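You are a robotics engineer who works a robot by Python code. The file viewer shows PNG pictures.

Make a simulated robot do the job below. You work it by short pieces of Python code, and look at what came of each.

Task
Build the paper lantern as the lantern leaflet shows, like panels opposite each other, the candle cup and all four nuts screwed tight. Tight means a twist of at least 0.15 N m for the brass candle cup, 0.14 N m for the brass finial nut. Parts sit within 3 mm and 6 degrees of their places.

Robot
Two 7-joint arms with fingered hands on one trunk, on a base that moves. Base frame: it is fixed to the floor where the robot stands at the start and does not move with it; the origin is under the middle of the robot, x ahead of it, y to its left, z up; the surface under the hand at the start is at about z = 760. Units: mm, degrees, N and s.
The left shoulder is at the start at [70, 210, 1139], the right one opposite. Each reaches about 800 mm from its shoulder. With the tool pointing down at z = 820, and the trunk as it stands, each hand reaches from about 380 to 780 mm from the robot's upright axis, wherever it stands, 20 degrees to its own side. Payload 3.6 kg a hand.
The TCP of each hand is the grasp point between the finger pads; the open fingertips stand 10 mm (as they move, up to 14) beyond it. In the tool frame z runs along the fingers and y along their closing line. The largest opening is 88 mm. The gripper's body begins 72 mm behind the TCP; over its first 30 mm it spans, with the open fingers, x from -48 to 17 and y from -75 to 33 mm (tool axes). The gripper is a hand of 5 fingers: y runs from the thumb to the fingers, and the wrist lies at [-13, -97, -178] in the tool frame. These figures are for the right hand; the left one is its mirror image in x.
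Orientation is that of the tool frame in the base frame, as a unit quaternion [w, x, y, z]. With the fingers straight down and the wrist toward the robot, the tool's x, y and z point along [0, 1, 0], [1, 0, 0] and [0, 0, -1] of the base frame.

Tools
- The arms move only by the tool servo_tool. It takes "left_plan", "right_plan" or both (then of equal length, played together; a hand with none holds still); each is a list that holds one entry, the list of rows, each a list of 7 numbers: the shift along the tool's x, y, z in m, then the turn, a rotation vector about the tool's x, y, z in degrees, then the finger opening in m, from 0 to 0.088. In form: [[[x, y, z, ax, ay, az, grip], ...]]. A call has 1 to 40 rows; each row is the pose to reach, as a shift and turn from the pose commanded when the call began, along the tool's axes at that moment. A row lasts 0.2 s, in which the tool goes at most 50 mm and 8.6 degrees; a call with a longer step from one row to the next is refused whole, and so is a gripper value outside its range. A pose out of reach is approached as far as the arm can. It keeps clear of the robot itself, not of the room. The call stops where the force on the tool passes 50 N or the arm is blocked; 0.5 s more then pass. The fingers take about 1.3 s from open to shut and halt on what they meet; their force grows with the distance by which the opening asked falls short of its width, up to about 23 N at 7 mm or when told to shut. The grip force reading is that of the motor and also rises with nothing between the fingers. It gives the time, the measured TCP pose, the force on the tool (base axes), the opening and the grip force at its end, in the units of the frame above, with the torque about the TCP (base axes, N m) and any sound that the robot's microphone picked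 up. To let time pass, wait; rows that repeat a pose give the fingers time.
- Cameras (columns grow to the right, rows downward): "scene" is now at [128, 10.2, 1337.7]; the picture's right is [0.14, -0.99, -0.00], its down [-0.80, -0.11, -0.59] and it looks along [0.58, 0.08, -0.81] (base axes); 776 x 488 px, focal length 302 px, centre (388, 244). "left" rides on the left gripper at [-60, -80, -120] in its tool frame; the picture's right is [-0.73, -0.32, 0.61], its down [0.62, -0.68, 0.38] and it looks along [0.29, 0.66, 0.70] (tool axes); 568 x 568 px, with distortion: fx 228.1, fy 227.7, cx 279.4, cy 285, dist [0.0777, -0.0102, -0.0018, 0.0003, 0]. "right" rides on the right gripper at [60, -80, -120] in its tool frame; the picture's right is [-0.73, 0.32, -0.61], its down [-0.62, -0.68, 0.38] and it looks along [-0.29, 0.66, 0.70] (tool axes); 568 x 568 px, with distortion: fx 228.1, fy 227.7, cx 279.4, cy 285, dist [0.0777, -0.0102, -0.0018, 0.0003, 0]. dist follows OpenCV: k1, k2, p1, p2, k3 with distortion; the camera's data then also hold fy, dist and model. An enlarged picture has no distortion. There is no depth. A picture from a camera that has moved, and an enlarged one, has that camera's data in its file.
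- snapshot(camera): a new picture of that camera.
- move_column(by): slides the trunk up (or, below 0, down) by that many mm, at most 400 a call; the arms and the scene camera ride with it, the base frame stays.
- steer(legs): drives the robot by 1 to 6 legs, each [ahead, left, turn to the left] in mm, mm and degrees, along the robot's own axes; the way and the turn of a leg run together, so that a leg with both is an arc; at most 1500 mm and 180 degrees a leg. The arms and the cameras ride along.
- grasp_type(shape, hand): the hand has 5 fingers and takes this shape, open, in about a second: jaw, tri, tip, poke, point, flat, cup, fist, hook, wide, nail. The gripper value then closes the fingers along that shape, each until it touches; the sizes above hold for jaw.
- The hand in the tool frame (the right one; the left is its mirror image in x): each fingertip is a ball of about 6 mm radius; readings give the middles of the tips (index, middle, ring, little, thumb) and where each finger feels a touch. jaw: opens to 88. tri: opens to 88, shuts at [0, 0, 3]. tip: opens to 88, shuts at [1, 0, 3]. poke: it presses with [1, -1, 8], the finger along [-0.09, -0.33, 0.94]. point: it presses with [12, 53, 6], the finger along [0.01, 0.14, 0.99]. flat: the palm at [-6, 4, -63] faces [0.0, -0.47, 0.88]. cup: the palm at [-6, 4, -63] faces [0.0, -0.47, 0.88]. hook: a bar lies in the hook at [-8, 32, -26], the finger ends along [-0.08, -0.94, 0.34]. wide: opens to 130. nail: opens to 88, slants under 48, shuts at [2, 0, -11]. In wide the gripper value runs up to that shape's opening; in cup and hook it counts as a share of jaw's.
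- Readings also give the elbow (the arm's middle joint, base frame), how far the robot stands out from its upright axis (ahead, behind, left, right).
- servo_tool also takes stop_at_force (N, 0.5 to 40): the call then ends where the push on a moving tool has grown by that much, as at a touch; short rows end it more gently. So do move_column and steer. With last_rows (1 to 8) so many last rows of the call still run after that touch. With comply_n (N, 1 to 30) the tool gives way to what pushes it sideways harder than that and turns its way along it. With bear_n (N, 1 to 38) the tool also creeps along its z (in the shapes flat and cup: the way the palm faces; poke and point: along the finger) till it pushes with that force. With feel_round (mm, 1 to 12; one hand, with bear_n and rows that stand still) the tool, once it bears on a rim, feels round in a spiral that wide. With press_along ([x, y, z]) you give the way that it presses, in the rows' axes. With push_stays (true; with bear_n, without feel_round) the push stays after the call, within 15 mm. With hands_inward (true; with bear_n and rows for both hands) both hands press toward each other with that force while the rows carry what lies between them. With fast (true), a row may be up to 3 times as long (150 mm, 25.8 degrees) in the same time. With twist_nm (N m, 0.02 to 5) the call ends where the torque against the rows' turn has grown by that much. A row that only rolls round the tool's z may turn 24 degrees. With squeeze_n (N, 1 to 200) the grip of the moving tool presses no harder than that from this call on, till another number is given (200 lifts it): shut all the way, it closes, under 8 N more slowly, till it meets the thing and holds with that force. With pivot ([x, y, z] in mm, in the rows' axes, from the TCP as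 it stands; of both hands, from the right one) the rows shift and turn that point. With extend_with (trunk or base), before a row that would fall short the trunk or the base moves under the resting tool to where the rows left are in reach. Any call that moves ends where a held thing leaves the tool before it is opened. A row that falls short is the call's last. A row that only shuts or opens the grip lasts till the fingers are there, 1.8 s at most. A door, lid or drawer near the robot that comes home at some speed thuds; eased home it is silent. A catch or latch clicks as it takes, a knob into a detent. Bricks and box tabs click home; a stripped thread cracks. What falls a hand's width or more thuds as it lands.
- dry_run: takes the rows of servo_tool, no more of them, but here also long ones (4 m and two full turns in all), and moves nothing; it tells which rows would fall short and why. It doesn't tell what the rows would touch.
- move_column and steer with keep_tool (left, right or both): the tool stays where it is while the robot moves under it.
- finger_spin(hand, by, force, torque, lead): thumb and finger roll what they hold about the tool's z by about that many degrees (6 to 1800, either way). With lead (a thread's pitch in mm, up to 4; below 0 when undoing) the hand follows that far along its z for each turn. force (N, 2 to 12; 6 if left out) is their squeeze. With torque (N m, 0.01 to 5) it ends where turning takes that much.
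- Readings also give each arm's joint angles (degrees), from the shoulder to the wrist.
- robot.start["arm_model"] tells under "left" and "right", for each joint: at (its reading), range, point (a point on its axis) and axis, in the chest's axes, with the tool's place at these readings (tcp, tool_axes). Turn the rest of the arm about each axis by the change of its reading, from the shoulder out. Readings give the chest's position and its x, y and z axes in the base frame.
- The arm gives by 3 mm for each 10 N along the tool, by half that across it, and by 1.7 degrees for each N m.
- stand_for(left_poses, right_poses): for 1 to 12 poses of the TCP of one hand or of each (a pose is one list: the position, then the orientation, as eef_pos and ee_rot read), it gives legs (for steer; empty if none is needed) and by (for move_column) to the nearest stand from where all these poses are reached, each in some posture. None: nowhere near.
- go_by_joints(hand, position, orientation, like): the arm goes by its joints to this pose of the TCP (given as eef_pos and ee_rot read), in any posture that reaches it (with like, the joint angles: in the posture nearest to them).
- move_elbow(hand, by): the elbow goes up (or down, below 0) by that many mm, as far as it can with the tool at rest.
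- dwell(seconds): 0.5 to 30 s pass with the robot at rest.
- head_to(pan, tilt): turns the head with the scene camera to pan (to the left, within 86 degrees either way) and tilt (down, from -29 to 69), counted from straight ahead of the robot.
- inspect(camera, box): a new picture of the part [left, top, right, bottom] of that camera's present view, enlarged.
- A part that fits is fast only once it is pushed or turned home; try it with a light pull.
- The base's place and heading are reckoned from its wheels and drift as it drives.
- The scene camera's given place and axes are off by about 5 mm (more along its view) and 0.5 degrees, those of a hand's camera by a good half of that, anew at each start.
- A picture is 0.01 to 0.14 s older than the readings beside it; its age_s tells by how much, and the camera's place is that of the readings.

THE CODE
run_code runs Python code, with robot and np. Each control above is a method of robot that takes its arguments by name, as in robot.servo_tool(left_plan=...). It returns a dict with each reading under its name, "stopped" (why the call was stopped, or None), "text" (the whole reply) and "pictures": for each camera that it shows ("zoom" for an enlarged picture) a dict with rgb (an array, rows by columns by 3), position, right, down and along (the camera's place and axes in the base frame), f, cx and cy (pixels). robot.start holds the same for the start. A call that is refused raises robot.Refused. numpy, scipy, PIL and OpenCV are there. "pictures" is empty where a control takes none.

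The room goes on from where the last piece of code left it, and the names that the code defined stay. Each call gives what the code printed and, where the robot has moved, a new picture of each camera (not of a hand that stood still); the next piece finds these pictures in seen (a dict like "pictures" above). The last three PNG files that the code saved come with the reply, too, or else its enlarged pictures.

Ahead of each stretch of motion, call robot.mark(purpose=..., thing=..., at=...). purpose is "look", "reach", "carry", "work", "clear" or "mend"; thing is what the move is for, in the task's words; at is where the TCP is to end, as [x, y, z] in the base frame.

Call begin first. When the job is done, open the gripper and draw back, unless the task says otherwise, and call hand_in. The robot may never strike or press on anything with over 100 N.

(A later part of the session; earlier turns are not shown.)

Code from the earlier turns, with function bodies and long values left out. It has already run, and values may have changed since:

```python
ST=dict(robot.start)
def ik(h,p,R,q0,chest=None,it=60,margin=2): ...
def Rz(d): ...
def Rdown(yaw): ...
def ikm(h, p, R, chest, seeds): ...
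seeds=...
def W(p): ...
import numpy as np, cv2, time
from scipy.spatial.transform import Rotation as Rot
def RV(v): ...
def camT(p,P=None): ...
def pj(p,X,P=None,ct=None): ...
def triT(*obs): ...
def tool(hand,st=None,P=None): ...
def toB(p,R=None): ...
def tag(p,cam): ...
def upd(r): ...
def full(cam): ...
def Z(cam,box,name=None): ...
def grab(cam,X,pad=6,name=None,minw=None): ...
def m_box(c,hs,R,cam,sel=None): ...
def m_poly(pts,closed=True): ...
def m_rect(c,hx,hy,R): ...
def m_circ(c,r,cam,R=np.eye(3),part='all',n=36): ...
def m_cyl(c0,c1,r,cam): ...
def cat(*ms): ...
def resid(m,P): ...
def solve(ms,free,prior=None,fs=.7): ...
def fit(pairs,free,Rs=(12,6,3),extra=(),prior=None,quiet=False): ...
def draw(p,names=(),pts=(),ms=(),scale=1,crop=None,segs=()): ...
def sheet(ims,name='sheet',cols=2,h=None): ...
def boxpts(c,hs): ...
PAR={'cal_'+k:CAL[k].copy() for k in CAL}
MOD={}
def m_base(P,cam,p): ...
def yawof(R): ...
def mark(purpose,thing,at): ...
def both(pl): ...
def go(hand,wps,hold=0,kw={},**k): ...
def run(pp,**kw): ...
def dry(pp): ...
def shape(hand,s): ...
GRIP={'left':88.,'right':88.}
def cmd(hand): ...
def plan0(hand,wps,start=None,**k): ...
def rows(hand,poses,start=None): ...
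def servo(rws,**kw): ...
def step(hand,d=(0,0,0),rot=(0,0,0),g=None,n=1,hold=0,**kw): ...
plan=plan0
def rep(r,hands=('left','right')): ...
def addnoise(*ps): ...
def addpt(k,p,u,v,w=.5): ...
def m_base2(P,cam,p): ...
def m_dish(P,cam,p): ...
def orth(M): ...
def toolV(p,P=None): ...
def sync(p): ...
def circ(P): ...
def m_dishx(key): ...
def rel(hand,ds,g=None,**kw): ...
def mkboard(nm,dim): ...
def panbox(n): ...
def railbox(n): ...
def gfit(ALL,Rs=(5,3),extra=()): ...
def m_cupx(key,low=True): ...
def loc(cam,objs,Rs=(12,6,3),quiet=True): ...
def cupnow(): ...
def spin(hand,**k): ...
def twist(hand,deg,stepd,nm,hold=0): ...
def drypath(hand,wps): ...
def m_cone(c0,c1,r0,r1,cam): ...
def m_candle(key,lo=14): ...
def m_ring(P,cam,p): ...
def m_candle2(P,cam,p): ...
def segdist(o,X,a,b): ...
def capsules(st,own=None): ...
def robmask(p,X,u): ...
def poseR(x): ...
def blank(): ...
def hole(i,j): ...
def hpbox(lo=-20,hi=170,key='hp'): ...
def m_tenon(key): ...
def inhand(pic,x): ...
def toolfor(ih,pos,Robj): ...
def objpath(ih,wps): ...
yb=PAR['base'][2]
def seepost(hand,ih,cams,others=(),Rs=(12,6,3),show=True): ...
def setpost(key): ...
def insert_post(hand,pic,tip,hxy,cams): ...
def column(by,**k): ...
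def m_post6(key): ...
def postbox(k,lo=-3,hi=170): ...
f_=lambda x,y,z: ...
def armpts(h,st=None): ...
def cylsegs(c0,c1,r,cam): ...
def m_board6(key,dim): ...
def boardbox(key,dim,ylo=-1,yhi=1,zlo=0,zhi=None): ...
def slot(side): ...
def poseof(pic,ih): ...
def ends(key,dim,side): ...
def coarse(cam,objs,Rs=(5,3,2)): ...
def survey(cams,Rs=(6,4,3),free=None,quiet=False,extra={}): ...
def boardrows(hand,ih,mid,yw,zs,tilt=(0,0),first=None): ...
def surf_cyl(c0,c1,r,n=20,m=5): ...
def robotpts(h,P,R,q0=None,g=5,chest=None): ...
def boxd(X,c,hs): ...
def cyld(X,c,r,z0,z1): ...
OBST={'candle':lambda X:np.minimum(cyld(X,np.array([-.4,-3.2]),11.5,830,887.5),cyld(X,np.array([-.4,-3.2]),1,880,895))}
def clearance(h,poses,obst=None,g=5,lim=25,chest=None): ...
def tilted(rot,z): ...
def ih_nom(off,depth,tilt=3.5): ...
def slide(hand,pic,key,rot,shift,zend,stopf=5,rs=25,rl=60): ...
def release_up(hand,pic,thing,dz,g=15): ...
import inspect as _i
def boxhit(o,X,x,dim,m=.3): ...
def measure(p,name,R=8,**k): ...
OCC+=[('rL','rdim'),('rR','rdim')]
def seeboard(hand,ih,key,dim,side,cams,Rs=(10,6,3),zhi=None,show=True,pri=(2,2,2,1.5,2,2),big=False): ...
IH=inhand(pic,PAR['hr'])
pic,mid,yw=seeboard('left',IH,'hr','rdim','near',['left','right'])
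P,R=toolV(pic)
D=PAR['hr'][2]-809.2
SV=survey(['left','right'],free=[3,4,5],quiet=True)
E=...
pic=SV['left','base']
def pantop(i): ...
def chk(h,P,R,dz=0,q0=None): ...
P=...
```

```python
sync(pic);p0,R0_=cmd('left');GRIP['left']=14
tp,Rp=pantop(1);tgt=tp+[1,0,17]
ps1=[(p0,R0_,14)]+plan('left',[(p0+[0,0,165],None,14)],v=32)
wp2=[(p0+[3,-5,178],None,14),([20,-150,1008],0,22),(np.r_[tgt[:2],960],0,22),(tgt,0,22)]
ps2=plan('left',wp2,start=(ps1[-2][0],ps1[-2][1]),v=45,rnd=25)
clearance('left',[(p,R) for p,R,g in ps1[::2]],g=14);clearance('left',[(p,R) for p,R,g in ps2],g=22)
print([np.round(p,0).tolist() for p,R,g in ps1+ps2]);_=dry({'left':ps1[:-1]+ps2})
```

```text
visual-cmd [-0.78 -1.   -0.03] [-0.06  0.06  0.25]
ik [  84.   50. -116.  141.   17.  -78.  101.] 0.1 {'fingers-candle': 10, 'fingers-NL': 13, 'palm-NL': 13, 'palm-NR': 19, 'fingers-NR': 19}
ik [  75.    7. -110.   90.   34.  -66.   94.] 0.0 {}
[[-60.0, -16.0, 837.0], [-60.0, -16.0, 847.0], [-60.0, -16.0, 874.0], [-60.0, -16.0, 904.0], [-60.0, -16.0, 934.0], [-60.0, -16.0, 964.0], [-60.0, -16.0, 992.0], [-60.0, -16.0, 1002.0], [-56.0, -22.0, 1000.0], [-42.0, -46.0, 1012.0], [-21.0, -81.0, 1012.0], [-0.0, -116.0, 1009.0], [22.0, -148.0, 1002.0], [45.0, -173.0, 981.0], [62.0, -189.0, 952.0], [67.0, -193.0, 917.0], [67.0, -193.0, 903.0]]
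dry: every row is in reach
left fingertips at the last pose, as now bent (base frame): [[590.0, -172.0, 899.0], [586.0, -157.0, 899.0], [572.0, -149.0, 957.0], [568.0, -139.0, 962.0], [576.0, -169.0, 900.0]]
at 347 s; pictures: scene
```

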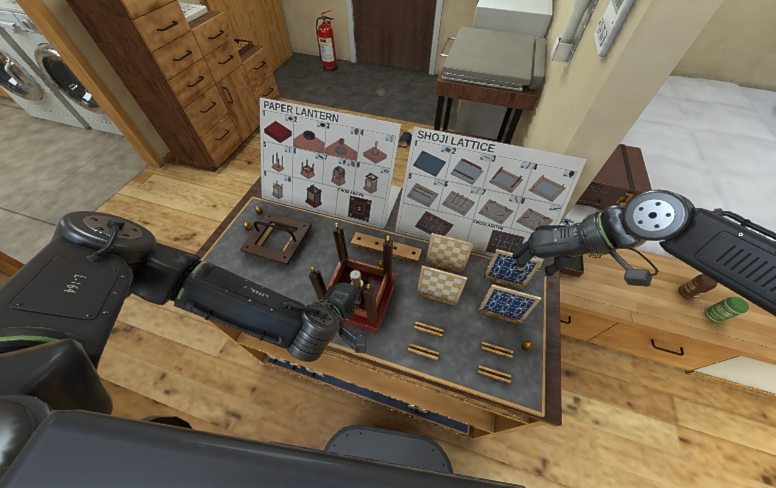

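```python
ps1=[(p0,R0_,14)]+plan('left',[(p0+[0,0,75],None,14),(p0+[0,0,168],Rdown(1.5),14)],v=32,rnd=0)
clearance('left',[(p,R) for p,R,g in ps1],g=14)
mark('clear','near rail',p0+[0,0,165])
r=run({'left':ps1[:-1]})
mark('reach','chequered panel',tp)
r=run({'left':plan('left',wp2[:0]+[(p0+[3,-5,178],Rdown(1.5),14)]+wp2[1:],v=45,rnd=25)})
L=loc('left',['pan1','pan0','pan3'],Rs=(12,6,3))
pic=L['pan1'];print(toolV(pic)[0],cmd('left')[0])
sheet([draw(L[k],[k]) for k in L],'s1',cols=3,h=450)
```

```text
ik [  90.   50. -114.  139.   33.  -74.   94.] 0.0 {'fingers-candle': 10, 'fingers-NL': 13, 'palm-NL': 13, 'palm-NR': 19, 'fingers-NR': 19}
t 350.4 stopped: None
  > left joints allow a turn about the tool's z of: [60.0, -70.0]
  left T [-61.01 -16.31 992.1 ] yaw 1.6 z [0.018, 0.006, -1.0] F [-0.34  0.54 -0.2 ] M [-0.01 -0.05  0.  ] w 13.0 gf 0.0 q [85.6, 49.7, -113.5, 139.4, 27.5, -75.3, 95.2] chest z 1283.1
   read-cmd [-1.29 -0.07 -2.29  0.35 -0.19 -0.07]
t 352.9 stopped: None
  > left joints allow a turn about the tool's z of: [50.0, -70.0]
  left T [  70.02 -193.31  901.5 ] yaw -0.0 z [0.001, 0.008, -1.0] F [1.25 1.15 0.5 ] M [ 0.03 -0.   -0.01] w 20.7 gf 0.0 q [81.1, 4.3, -117.9, 90.0, 37.6, -62.6, 100.6] chest z 1283.3
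   read-cmd [ 3.06 -0.2  -1.94  0.48 -0.08 -0.03]
loc left [ 0.84 -0.61 -0.62  0.04  0.16  0.  ] +- [0.21 0.17 0.18 0.04 0.05 0.03] med 0.22 inl 0.82
[  70.5  -193.92  902.1 ] [  66.96 -193.11  903.44]
at 353 s; pictures: scene, left, s1.png
```

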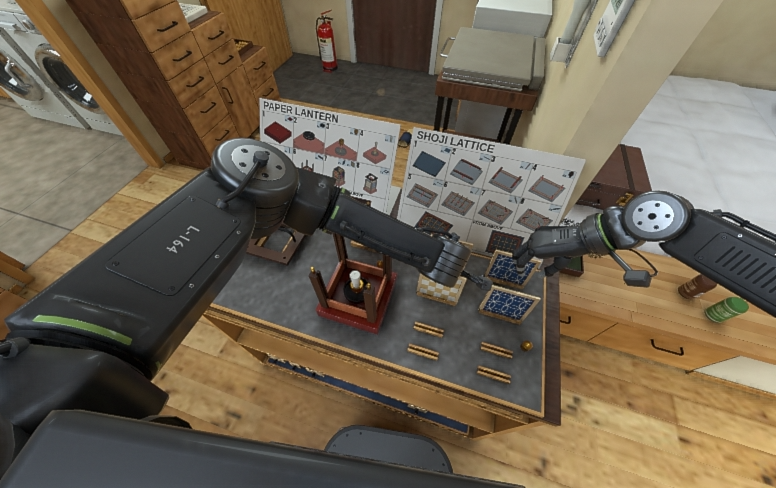

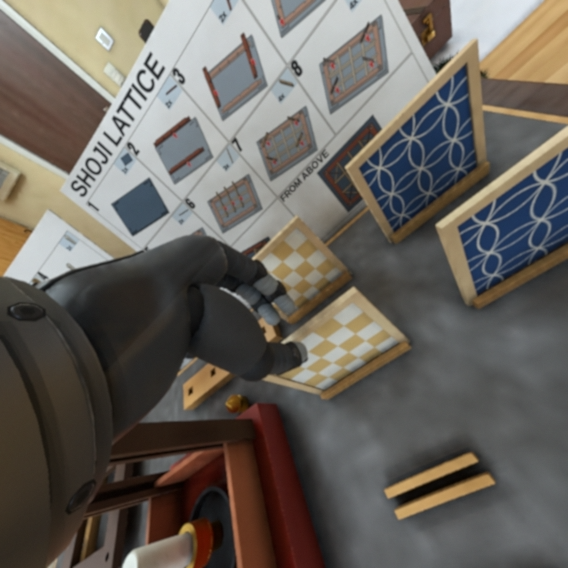

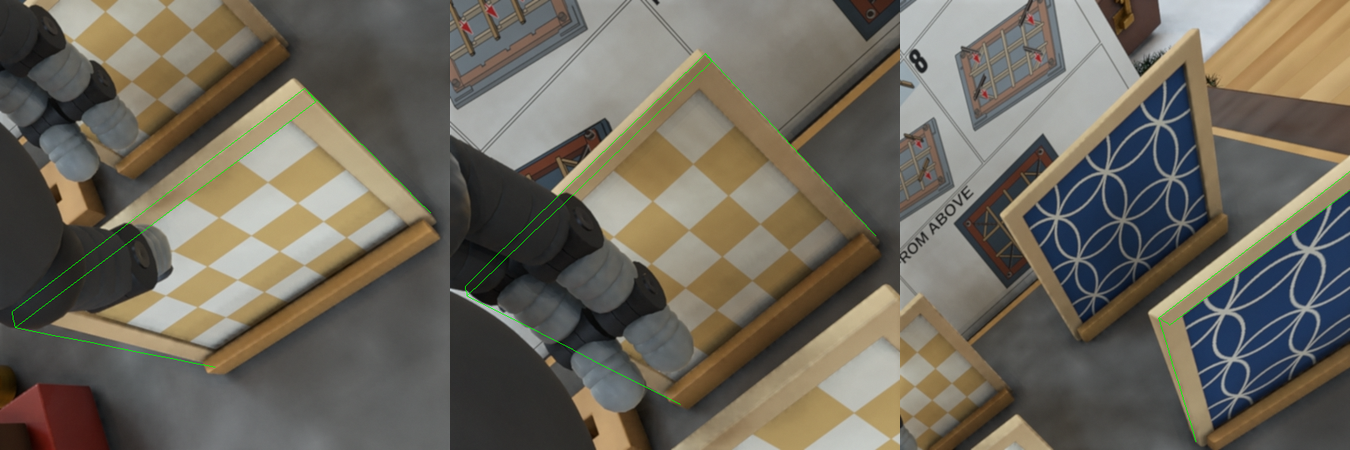

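```python
SV=survey(['left','right'],free=[3,4,5],quiet=True)
print(toolV(SV['left','base'])[0])
def panbox(i,pad=4):
    tp,R=pantop(i);x=PAR['pan%d'%i];return np.r_[x[:2],771.6]+boxpts([0,0,57.5],[2.4+pad,52.5+pad,57.5+pad])@R.T
PP={}
for c in('left','right','scene'):
    for i in range(4): PP[c,i]=grab(c,panbox(i),pad=4)
sheet([draw(PP[c,i],['pan%d'%i]) for c in('left','right') for i in range(4)],'s1',cols=4,h=400)
```

```text
loc left [ 2.87  0.11 -0.8   0.08  0.08  0.05] med 0.30 inl 0.86
loc right [-0.07  1.27 -0.09 -0.03 -0.06  0.04] med 0.29 inl 0.87
tilts {'NL': [-0.0, -0.0], 'FL': [0.04, -0.01], 'NR': [-0.09, -0.08], 'FR': [0.04, 0.06]}
[  69.43 -194.86  900.89]
at 353 s; pictures: s1.png
```

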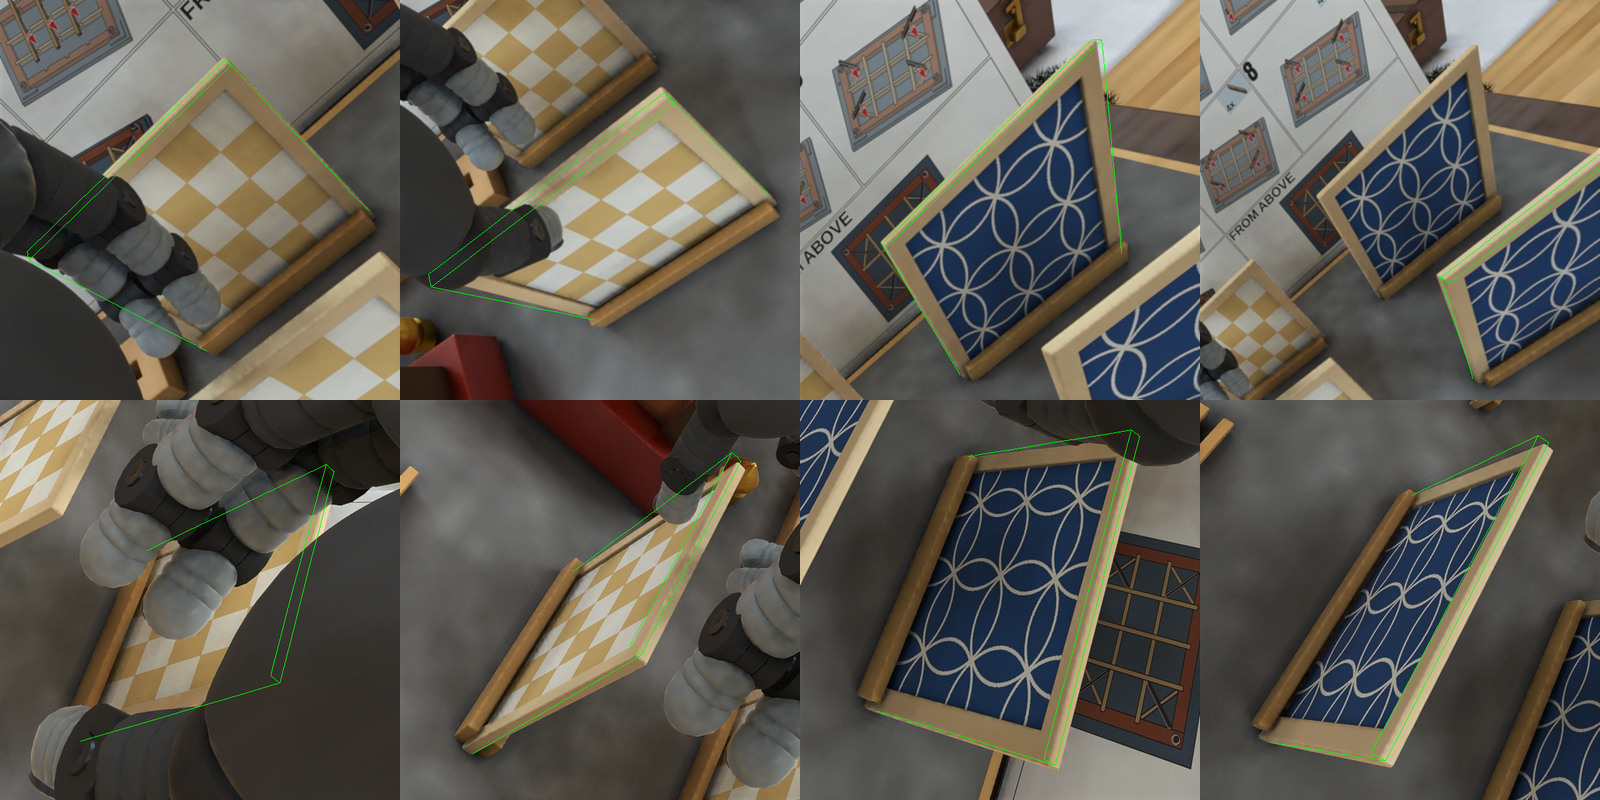

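```python
for i in range(4):PAR['pan%d'%i][3]=4.3
prs=[(PP[c,i],'pan%d'%i) for c in('left','right') for i in range(4) if (c,i)!=('right',0)]
prs+=[(p,k[1]) for k,p in SV.items() if k[1]!='wide']
nk=addnoise(*[p for p,n in prs]);fr={k:None for k in nk};fr.update({'pan%d'%i:None for i in range(4)})
pr={k:(np.zeros(6),[1.5,1.5,1.5,.2,.2,.2]) for k in nk}
ms=fit(prs,fr,Rs=(12,8,5,3),prior=pr)
sheet([draw(PP[c,i],['pan%d'%i]) for c in('left','right') for i in range(4)],'s1',cols=4,h=400)
print([pantop(i)[0] for i in range(4)],toolV(PP['left',1])[0])
```

```text
fit med 0.20 px
  n_left_84 [ 2.87 -0.28 -1.29  0.08  0.1   0.06] +- [0.23 0.23 0.22 0.04 0.05 0.04]
  n_right_84 [ 0.7  -0.25 -0.53 -0.22 -0.14 -0.01] +- [0.32 0.36 0.24 0.05 0.04 0.04]
  pan0 [ 160.92 -193.66    0.56    4.06] +- [0.61 0.23 0.25 0.35]
  pan1 [  60.27 -194.18    0.14    4.39] +- [0.21 0.19 0.08 0.09]
  pan2 [ 161.87 -353.91    0.39    4.08] +- [0.34 0.25 0.13 0.17]
  pan3 [  61.15 -354.39    0.26    4.38] +- [0.38 0.22 0.1  0.14]
[array([ 169.06, -193.58,  886.27]), array([  69.07, -194.15,  886.22]), array([ 170.06, -353.86,  886.27]), array([  69.94, -354.35,  886.23])] [  69.34 -195.27  901.35]
at 353 s; pictures: s1.png
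```

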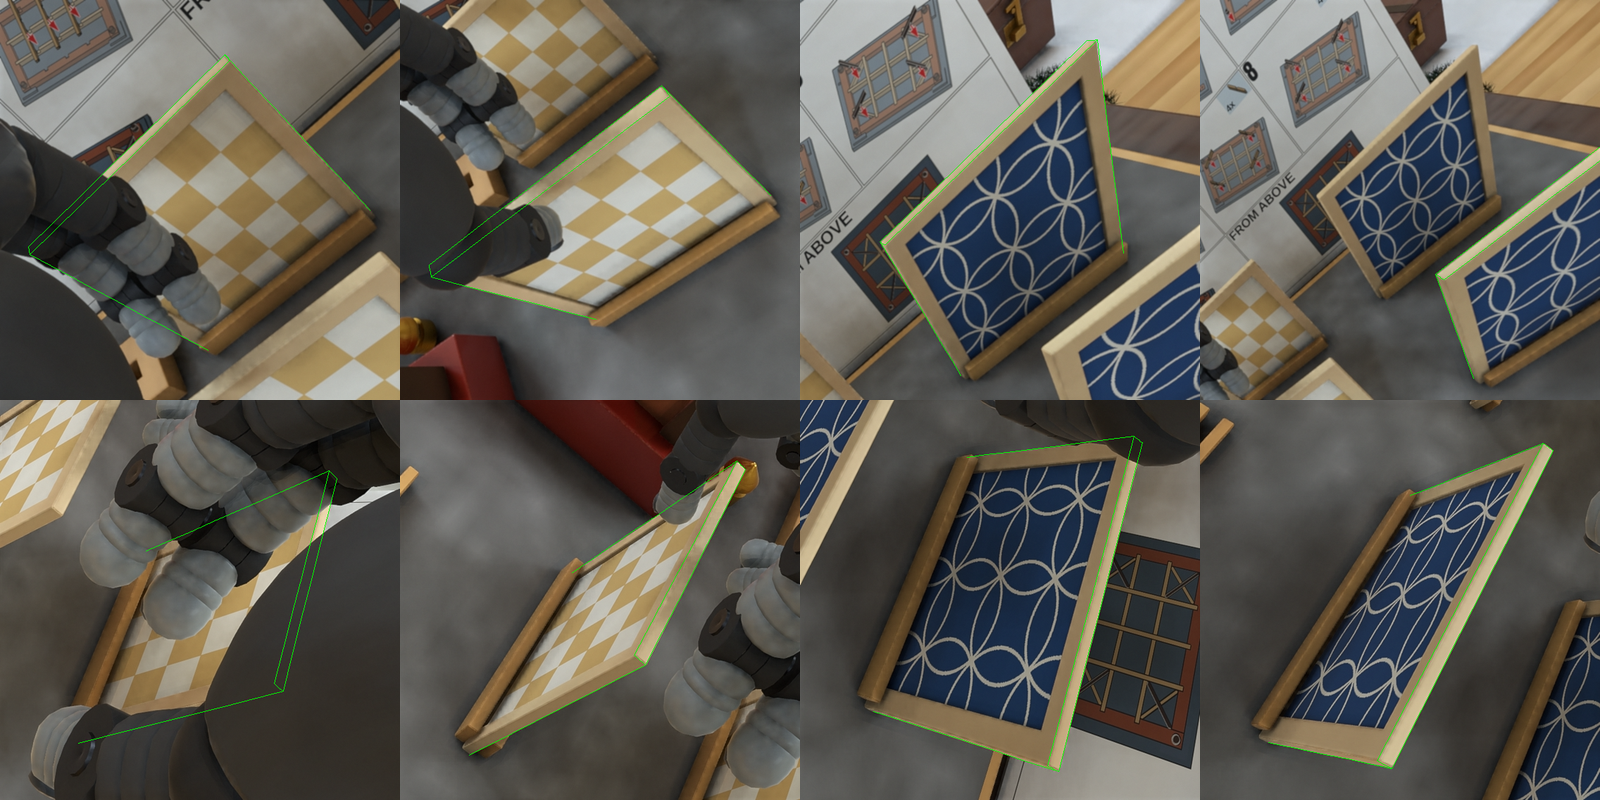

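```python
pic=PP['left',1];sync(pic);tp,Rp=pantop(1)
g=np.array([tp[0]-.2,tp[1],884.0]);Rg=Rdown(.2)
r=run({'left':[(g+[0,0,9],Rg,22),(g+[0,0,2],Rg,22),(g,Rg,22),(g,Rg,22),(g,Rg,0),(g,Rg,0),(g,Rg,0)]},squeeze_n=10)
E=[grab('left',boxpts(tp,[10,22,14]),pad=6),grab('right',boxpts(tp,[14,22,14]),pad=6),grab('left',panbox(1),pad=4),grab('right',panbox(1),pad=4)]
sheet([draw(p,['pan1']) for p in E],'s1',h=450)
```

```text
visual-cmd [ 2.38 -2.16 -2.09] [ 0.47 -0.22 -0.14]
t 355.7 stopped: None
  > left_mean force: [-0.07, 0.17, 0.19]
  > left_touch: [[-7.4, 2.4, 4.0], [6.5, 2.4, 1.7], -, -, [-0.1, -3.0, 3.3]]
  > right_mean force: [0.17, 0.0, -0.28]
  > left joints allow a turn about the tool's z of: [60.0, -70.0]
  left T [  66.18 -192.17  884.8 ] yaw 0.5 z [0.003, 0.002, -1.0] F [-0.48 -0.15  0.1 ] M [-0.06  0.04  0.02] w 0.1 gf 10.1 q [77.1, 5.1, -115.8, 88.7, 34.4, -63.3, 99.6] chest z 1280.8
   read-cmd [-2.69  1.98  0.8   0.13 -0.19  0.34]
at 356 s; pictures: scene, left, s1.png
```

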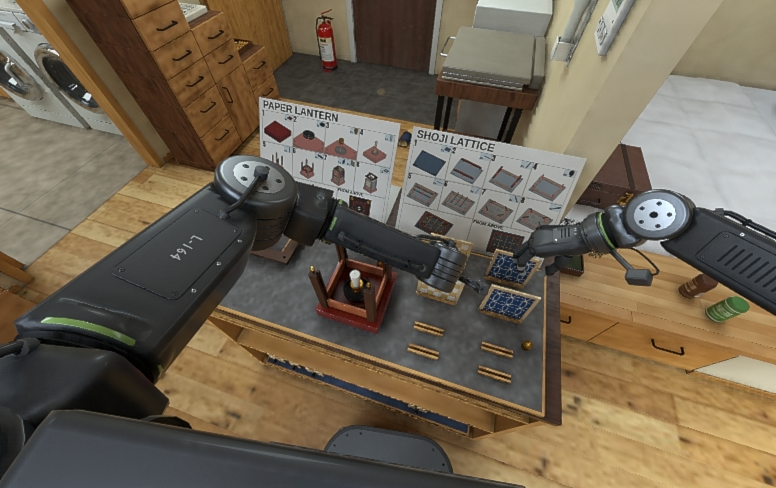

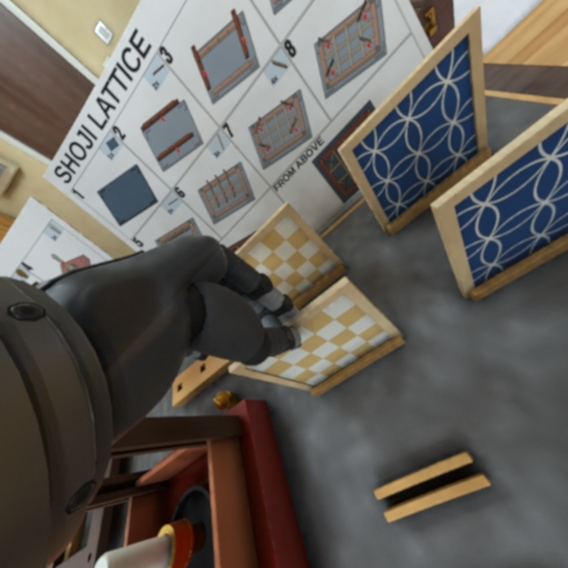

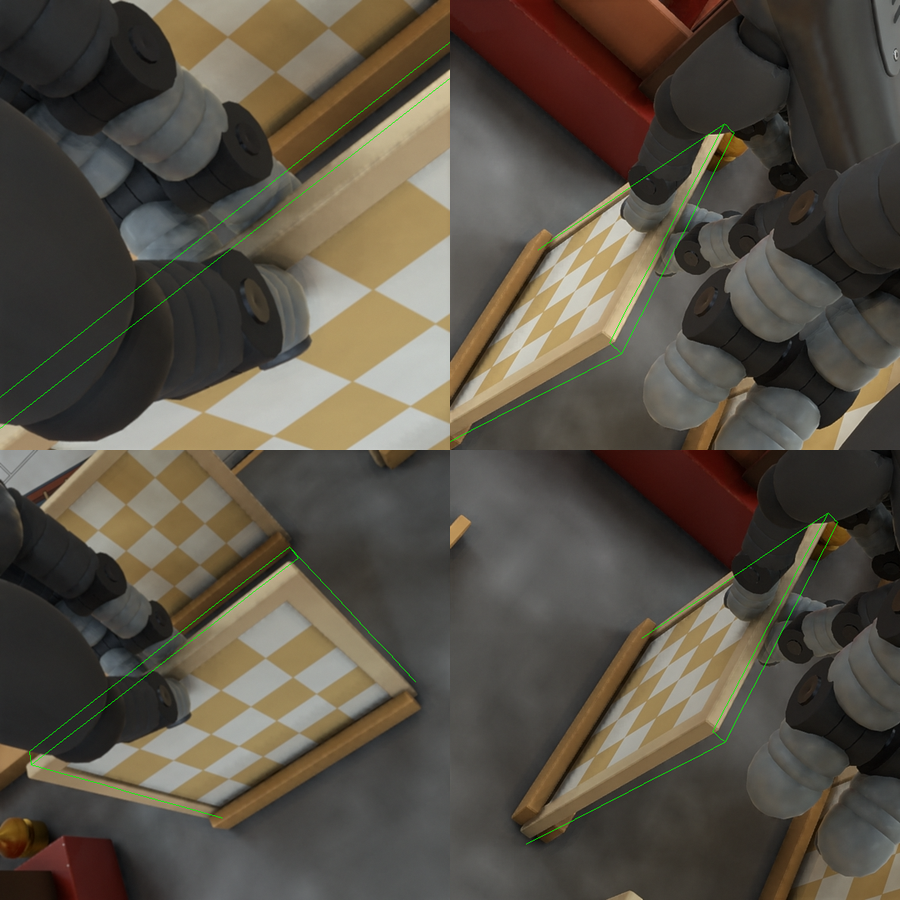

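```python
def carry_panel(hand,IH,wps_obj,lean=4.3,v=40):
    p0,R0_=cmd(hand);GRIP[hand]=0;d=np.array([np.sin(np.radians(lean)),0,np.cos(np.radians(lean))])
    ps=[(p0+d*s,R0_,0) for s in(3,9,20)]
    ps+=plan(hand,[(p0+d*25+[0,0,wps_obj[0]],R0_,None)]+objpath(IH,wps_obj[1:]),start=(ps[-1][0],R0_),v=v,rnd=25)
    return ps
def panclear(ih,ps):
    best={}
    for (p,R,g),(p2,R2,g2) in zip(ps[:-1],ps[1:]):
        for t in(0,.25,.5,.75):
            pp=p+(p2-p)*t;Rr=RV(np.degrees(Rot.from_matrix(R2@R.T).as_rotvec())*t)@R
            o=pp+Rr@ih[0];Ro=Rr@ih[1];X=np.array([o+Ro@[0,y,z] for y in np.linspace(-52.5,52.5,15) for z in(0,20,50,80,115)])
            for k,fn in OBST.items():best[k]=min(best.get(k,1e9),fn(X).min())
    print('panel clear',{k:round(v) for k,v in best.items()})
IH=ih_nom(0,112.4,4.0);m_=slot('far')
ps=carry_panel('left',IH,[135,([61,-150,992],yb),([m_[0],m_[1]-12,999],yb),(np.r_[m_[:2],989],yb)])
print([np.round(p,0).tolist() for p,R,g in ps]);panclear(IH,ps);_=dry({'left':ps})
mark('carry','chequered panel',np.r_[m_[:2],955])
r=run({'left':ps})
pic,mid,yw=seeboard('left',IH,'hn','ndim','far',['left','right'],Rs=(16,10,6,3),zhi=25,pri=(5,4,3,3,3,4))
```

```text
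[[69.0, -194.0, 887.0], [70.0, -194.0, 893.0], [70.0, -194.0, 904.0], [70.0, -194.0, 917.0], [70.0, -194.0, 952.0], [71.0, -194.0, 991.0], [70.0, -192.0, 1029.0], [68.0, -179.0, 1063.0], [64.0, -156.0, 1091.0], [62.0, -124.0, 1105.0], [61.0, -86.0, 1108.0], [60.0, -48.0, 1109.0], [59.0, -14.0, 1105.0], [59.0, -3.0, 1102.0]]
panel clear {'candle': 111, 'NL': 112, 'FL': 12, 'NR': 112, 'FR': 11}
dry: every row is in reach
left fingertips at the last pose, as now bent (base frame): [[515.0, 7.0, 1099.0], [512.0, 20.0, 1100.0], [492.0, 28.0, 1153.0], [488.0, 36.0, 1157.0], [502.0, 9.0, 1099.0]]
t 359.0 stopped: None
  > left_touch: [[-9.0, 1.4, 4.9], [6.4, 2.8, 3.0], -, -, [-1.5, -2.7, 3.0]]
  > left joints allow a turn about the tool's z of: [130.0, -110.0]
  left T [  55.17   -0.42 1102.3 ] yaw 0.2 z [0.067, -0.004, -0.998] F [-0.26 -0.44 -0.2 ] M [-0.   -0.01 -0.01] w 0.1 gf 9.7 q [108.8, 45.1, -112.9, 121.3, 54.9, -61.0, 79.1] chest z 1280.9
   read-cmd [-3.72  2.27  0.54 -0.25  0.18 -0.18]
loc left [-0.59 -0.92 -1.5   0.21  0.04  0.02] med 0.34 inl 0.92
loc right [-0.61  0.14  0.75 -0.09 -0.05  0.04] med 0.24 inl 0.92
tilts {'NL': [0.11, 0.11], 'FL': [-0.46, 0.1], 'NR': [0.29, -0.04], 'FR': [0.16, 0.08]}
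predicted [ 55.27  -1.49 992.09   0.11  -0.21   0.03]
  left board 131 med 0.41;  left fix 1058 med 0.23;  right board 40 med 1.46;  right fix 1185 med 0.21;
 noise [array([ 0.4 , -1.16, -0.68,  0.14, -0.  ,  0.04]), array([ 0.12,  1.26,  1.36,  0.04, -0.12,  0.01])] tilts {'NL': [-0.22, 0.11], 'FL': [-0.18, 0.07], 'NR': [0.39, 0.12], 'FR': [0.23, -0.0]}
  hn [ 56.78   0.57 991.35   1.02   0.9   -0.97] +- [0.18 0.21 0.14 0.09 0.08 0.09]
  end [ 57.72 -51.9  990.54] to groove [  0.27  -3.34 -31.94]
  end [ 55.85  53.03 992.17] to groove [  1.61  -3.32 -33.56]
at 359 s; pictures: scene, left, s1.png
```

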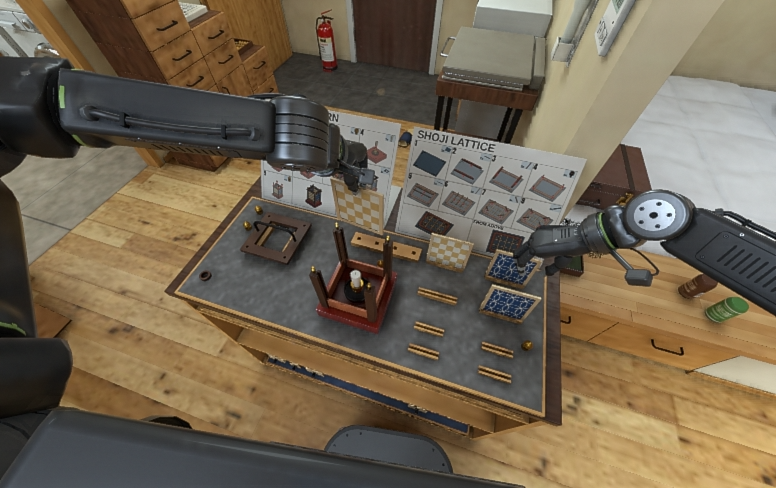

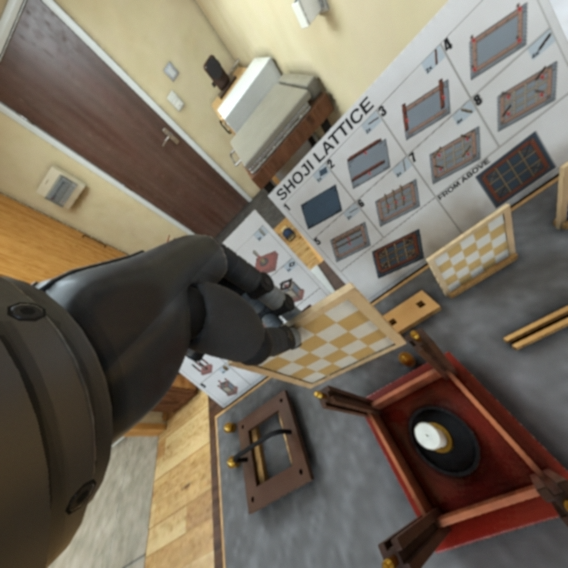

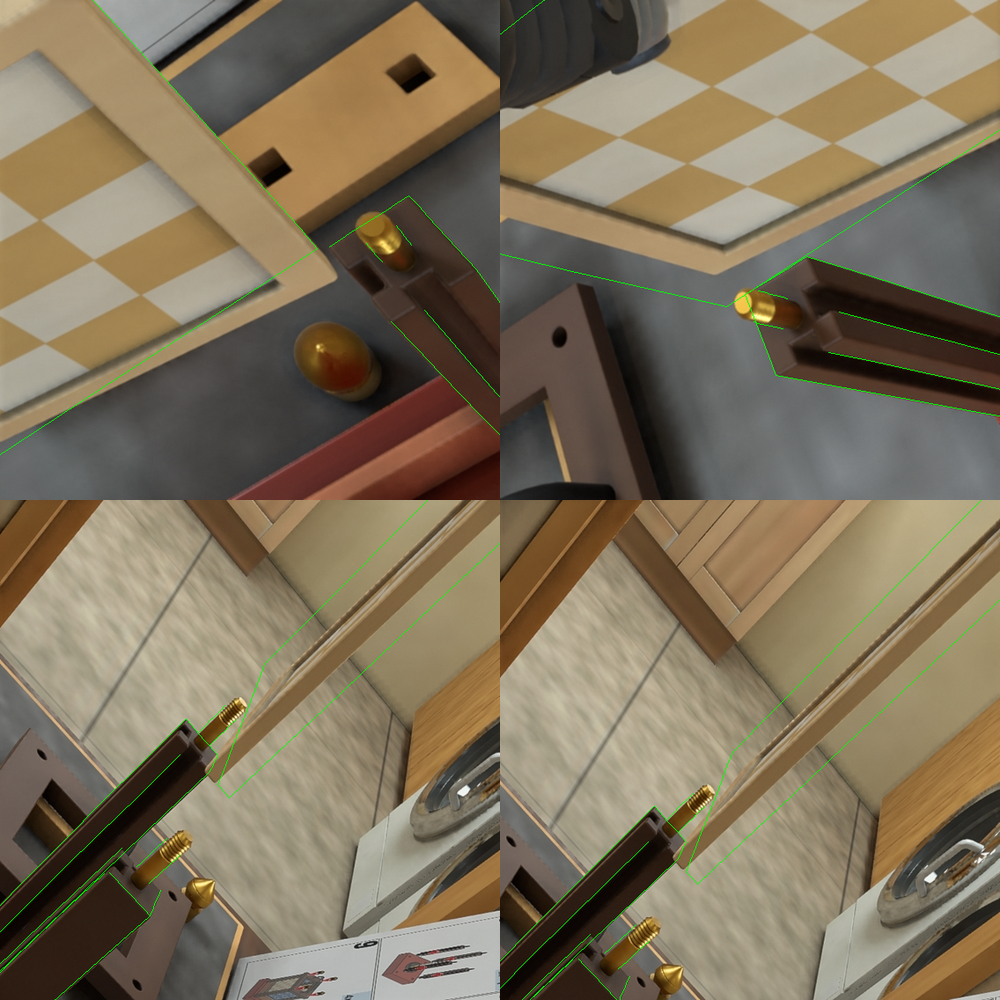

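```python
def edgescore(pics,key,R=3):
    s=0
    for p in pics:
        m=measure(p,key,R,minc=8.)
        if m:
            ct=camT(p);A,B,V=MOD[key](PAR,ct[0],p);X=A[m['idx']]+(B-A)[m['idx']]*m['t'][:,None]
            r=((pj(p,X,ct=ct)-m['uv'])*m['n']).sum(1);s+=np.exp(-.5*(r/.8)**2).sum()
    return s
def multistart(pics,key,x0,piv,yaws=(-10,-5,0,5,10),tilts=(-4,0,4),pri=(6,6,4,6,4,5)):
    out=[];R0=poseR(x0)
    for dy in yaws:
        for dt in tilts:
            Rn=Rz(dy)@R0@RV([0,dt,0]);o=piv+Rn@R0.T@(x0[:3]-piv);yw=np.degrees(np.arctan2(Rn[1,0],Rn[0,0]));yw+=360*round((x0[3]-yw)/360)
            xs=np.r_[o,yw,np.degrees(Rot.from_matrix(Rn@Rz(yw).T).as_rotvec())[:2]];PAR[key]=xs.copy()
            fit([(p,key) for p in pics],[key],Rs=(16,8,4),prior={key:(xs,list(pri))},quiet=True)
            out.append((edgescore(pics,key),PAR[key].copy()))
    out.sort(key=lambda t:-t[0])
    for s,x in out[:4]:print('  %.0f'%s,x)
    PAR[key]=out[0][1].copy();return out[0][1]
def ihfix(hand,ih,key,dim,cams,**k):
    SV=survey(cams,free=[3,4,5],quiet=True);p=SV[hand,'base'];x0=poseof(p,ih);PAR[key]=x0.copy()
    Hs=[grab(c,boardbox(key,dim),pad=16) for c in cams];P,R=toolV(p)
    x=multistart(Hs,key,x0,P+R@[0,0,3],**k);return inhand(p,x)
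IH2=ihfix('left',IH,'hn','ndim',['left','right','scene'])
pic,mid,yw=seeboard('left',IH2,'hn','ndim','far',['left','right','scene'],Rs=(8,5,3),zhi=25)
print(inhand(pic,PAR['hn']))
```

```text
loc left [ 0.28 -1.28 -0.36  0.09  0.01  0.01] med 0.28 inl 0.90
loc right [ 0.31  0.71  0.73 -0.05 -0.15  0.04] med 0.23 inl 0.92
loc scene [-0.08  0.23  1.71  0.03 -0.02 -0.02] med 0.19 inl 0.97
tilts {'NL': [-0.18, 0.14], 'FL': [-0.23, 0.12], 'NR': [0.13, 0.04], 'FR': [0.2, 0.02]}
  249 [ 57.22   0.39 990.91  -5.95   0.87  -0.44]
  165 [ 60.96   1.83 993.82  -5.47   1.81  -3.24]
  157 [ 56.11   0.01 993.28  -5.94   0.32   1.32]
  128 [ 59.78  -0.23 992.56 -10.02   1.07  -1.13]
loc left [ 0.22 -1.26 -0.34  0.09  0.02  0.01] med 0.26 inl 0.90
loc right [ 0.38  0.77  0.78 -0.04 -0.16  0.04] med 0.23 inl 0.93
loc scene [-0.12  0.65  1.68  0.06 -0.02 -0.02] med 0.20 inl 0.97
tilts {'NL': [-0.19, 0.15], 'FL': [-0.23, 0.13], 'NR': [0.12, 0.06], 'FR': [0.19, 0.03]}
predicted [ 57.23   0.42 990.91  -5.96   0.86  -0.44]
  left board 208 med 0.22;  left fix 1075 med 0.23;  right board 257 med 0.22;  right fix 1183 med 0.21;  scene board 359 med 0.14;  scene fix 1299 med 0.20;
 noise [array([ 0.07, -1.49, -0.02,  0.08,  0.11,  0.08]), array([ 0.42,  0.99,  1.21, -0.01, -0.16,  0.03]), array([ 0.16,  0.92,  1.83,  0.07, -0.03,  0.03])] tilts {'NL': [-0.21, 0.22], 'FL': [-0.17, 0.17], 'NR': [0.15, 0.13], 'FR': [0.22, 0.04]}
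  hn [ 57.31   0.33 990.85  -5.92   0.9   -0.43] +- [0.13 0.16 0.1  0.04 0.06 0.05]
  end [ 51.9  -51.87 989.99] to groove [  6.21  -3.37 -31.39]
  end [ 62.72  52.52 991.71] to groove [ -5.02  -2.8  -33.11]
(array([  2.08,  -7.7 , 112.4 ]), array([[-0.11,  0.99, -0.02],
       [ 0.99,  0.11,  0.06],
       [ 0.06, -0.01, -1.  ]]))
at 359 s; pictures: s1.png
```

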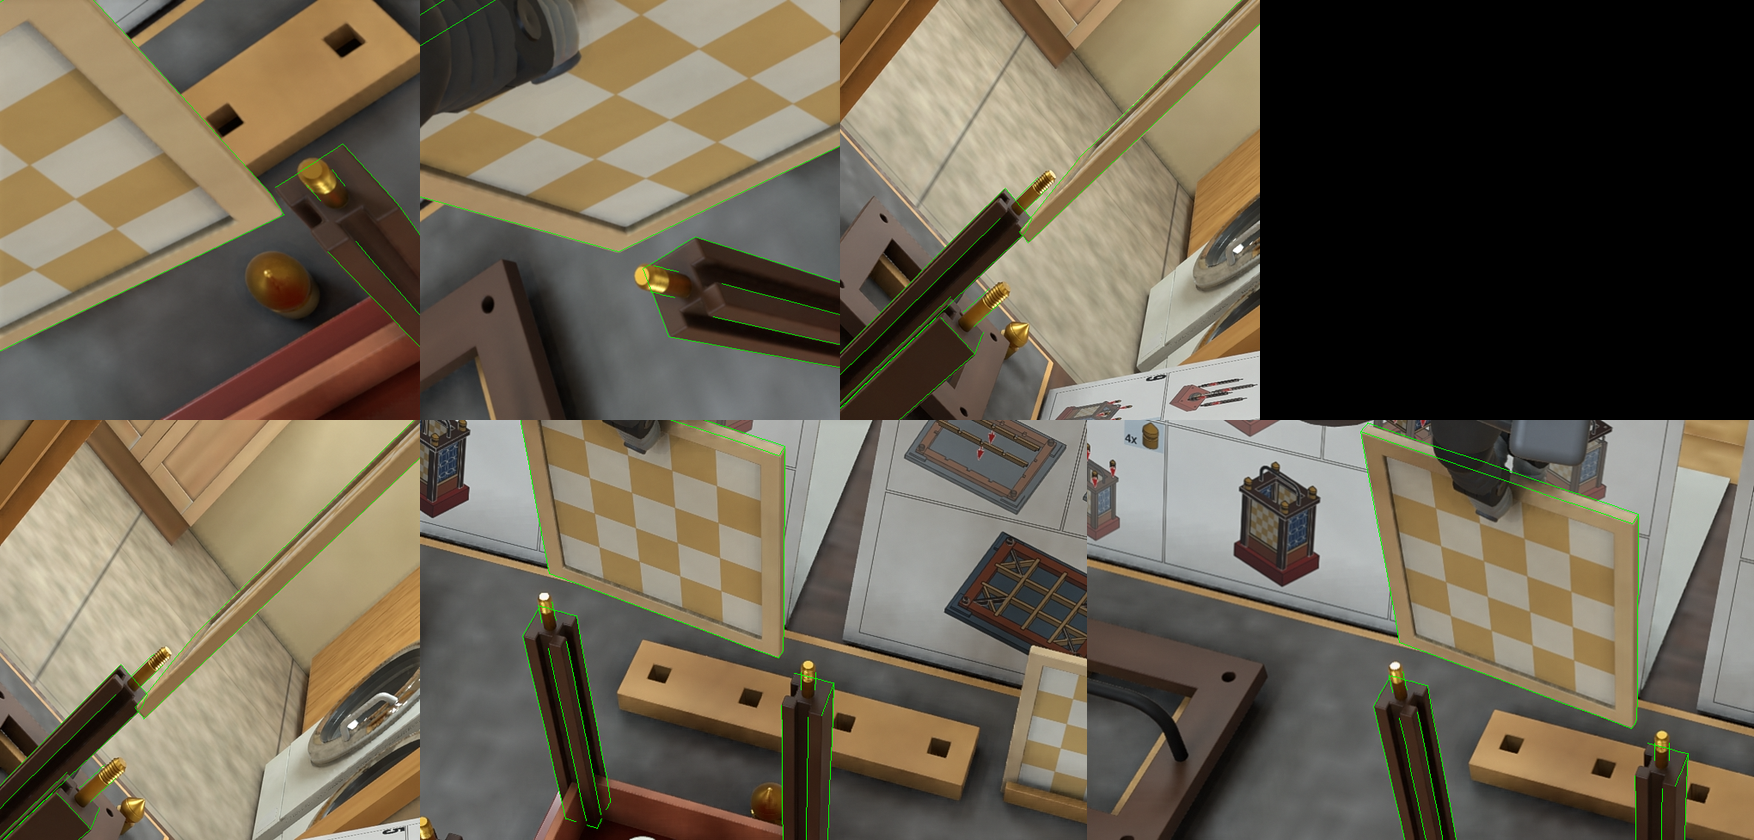

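```python
IH=inhand(pic,PAR['hn']);sync(pic)
r=run({'left':boardrows('left',IH,mid,yw,[989,984,976,968,964,963])},stop_at_force=3)
IH2=ihfix('left',IH,'hn','ndim',['left','right','scene'],yaws=(-3,0,3),tilts=(-2,0,2))
pic,mid,yw=seeboard('left',IH2,'hn','ndim','far',['left','right','scene'],Rs=(8,5,3),zhi=25)
print(inhand(pic,PAR['hn']))
```

```text
visual-cmd [-1.39  1.29  1.75] [-0.18  0.18 -0.27]
t 360.9 stopped: None
  > left_touch: [[-6.0, 2.1, 3.9], [6.8, 3.1, 0.6], -, -, [-1.0, -2.5, 2.8]]
  > left joints allow a turn about the tool's z of: [40.0, -110.0]
  left T [  56.47   -2.15 1075.  ] yaw 6.7 z [0.064, -0.013, -0.998] F [1.05 0.27 0.6 ] M [-0.01  0.03 -0.01] w 0.1 gf 9.6 q [104.2, 43.0, -113.1, 120.5, 49.5, -64.6, 88.1] chest z 1280.9
   read-cmd [-2.46  0.46 -0.67 -0.06 -0.18  0.37]
loc left [ 0.08 -0.4  -0.49  0.03  0.02  0.13] med 0.32 inl 0.90
loc right [ 0.51  0.99  0.96 -0.03 -0.17  0.01] med 0.24 inl 0.90
loc scene [ 0.15  0.86  1.17  0.09 -0.01 -0.01] med 0.21 inl 0.96
tilts {'NL': [-0.24, 0.11], 'FL': [-0.2, 0.04], 'NR': [0.13, 0.09], 'FR': [0.22, -0.01]}
  220 [ 58.88   1.23 962.06   5.05   1.52  -0.24]
  218 [ 58.85   1.24 962.13   5.06   1.59  -0.24]
  126 [ 57.43   0.15 965.93   1.62   1.36  -0.18]
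  120 [ 61.91   2.11 965.07   3.91   2.27  -2.25]
loc left [ 0.08 -0.46 -0.52  0.03  0.02  0.14] med 0.32 inl 0.90
loc right [ 0.57  0.98  0.91 -0.04 -0.17  0.01] med 0.24 inl 0.90
loc scene [ 0.18  0.88  1.2   0.09 -0.01 -0.01] med 0.20 inl 0.96
tilts {'NL': [-0.25, 0.12], 'FL': [-0.21, 0.06], 'NR': [0.13, 0.09], 'FR': [0.22, -0.01]}
predicted [ 58.89   1.22 962.1    5.04   1.53  -0.24]
  left board 206 med 0.19;  left fix 1190 med 0.24;  right board 260 med 0.15;  right fix 1196 med 0.23;  scene board 287 med 0.16;  scene fix 1320 med 0.19;
 noise [array([-0.21, -0.46, -0.14,  0.04,  0.11,  0.15]), array([ 0.7 ,  1.19,  0.99, -0.02, -0.19,  0.05]), array([ 1.04,  2.  ,  1.78,  0.16, -0.07,  0.08])] tilts {'NL': [-0.24, 0.22], 'FL': [-0.15, 0.14], 'NR': [0.09, 0.15], 'FR': [0.22, 0.04]}
  hn [ 59.02   0.86 962.1    5.07   1.45  -0.25] +- [0.1  0.14 0.09 0.04 0.06 0.05]
  end [ 63.66 -51.39 960.8 ] to groove [-5.56 -3.87 -2.19]
  end [ 54.38  53.12 963.4 ] to groove [ 3.24 -3.43 -4.8 ]
(array([  5.04,  -7.12, 112.31]), array([[-0.03,  1.  , -0.04],
       [ 1.  ,  0.03,  0.05],
       [ 0.06, -0.04, -1.  ]]))
at 361 s; pictures: scene, left, s1.png
```

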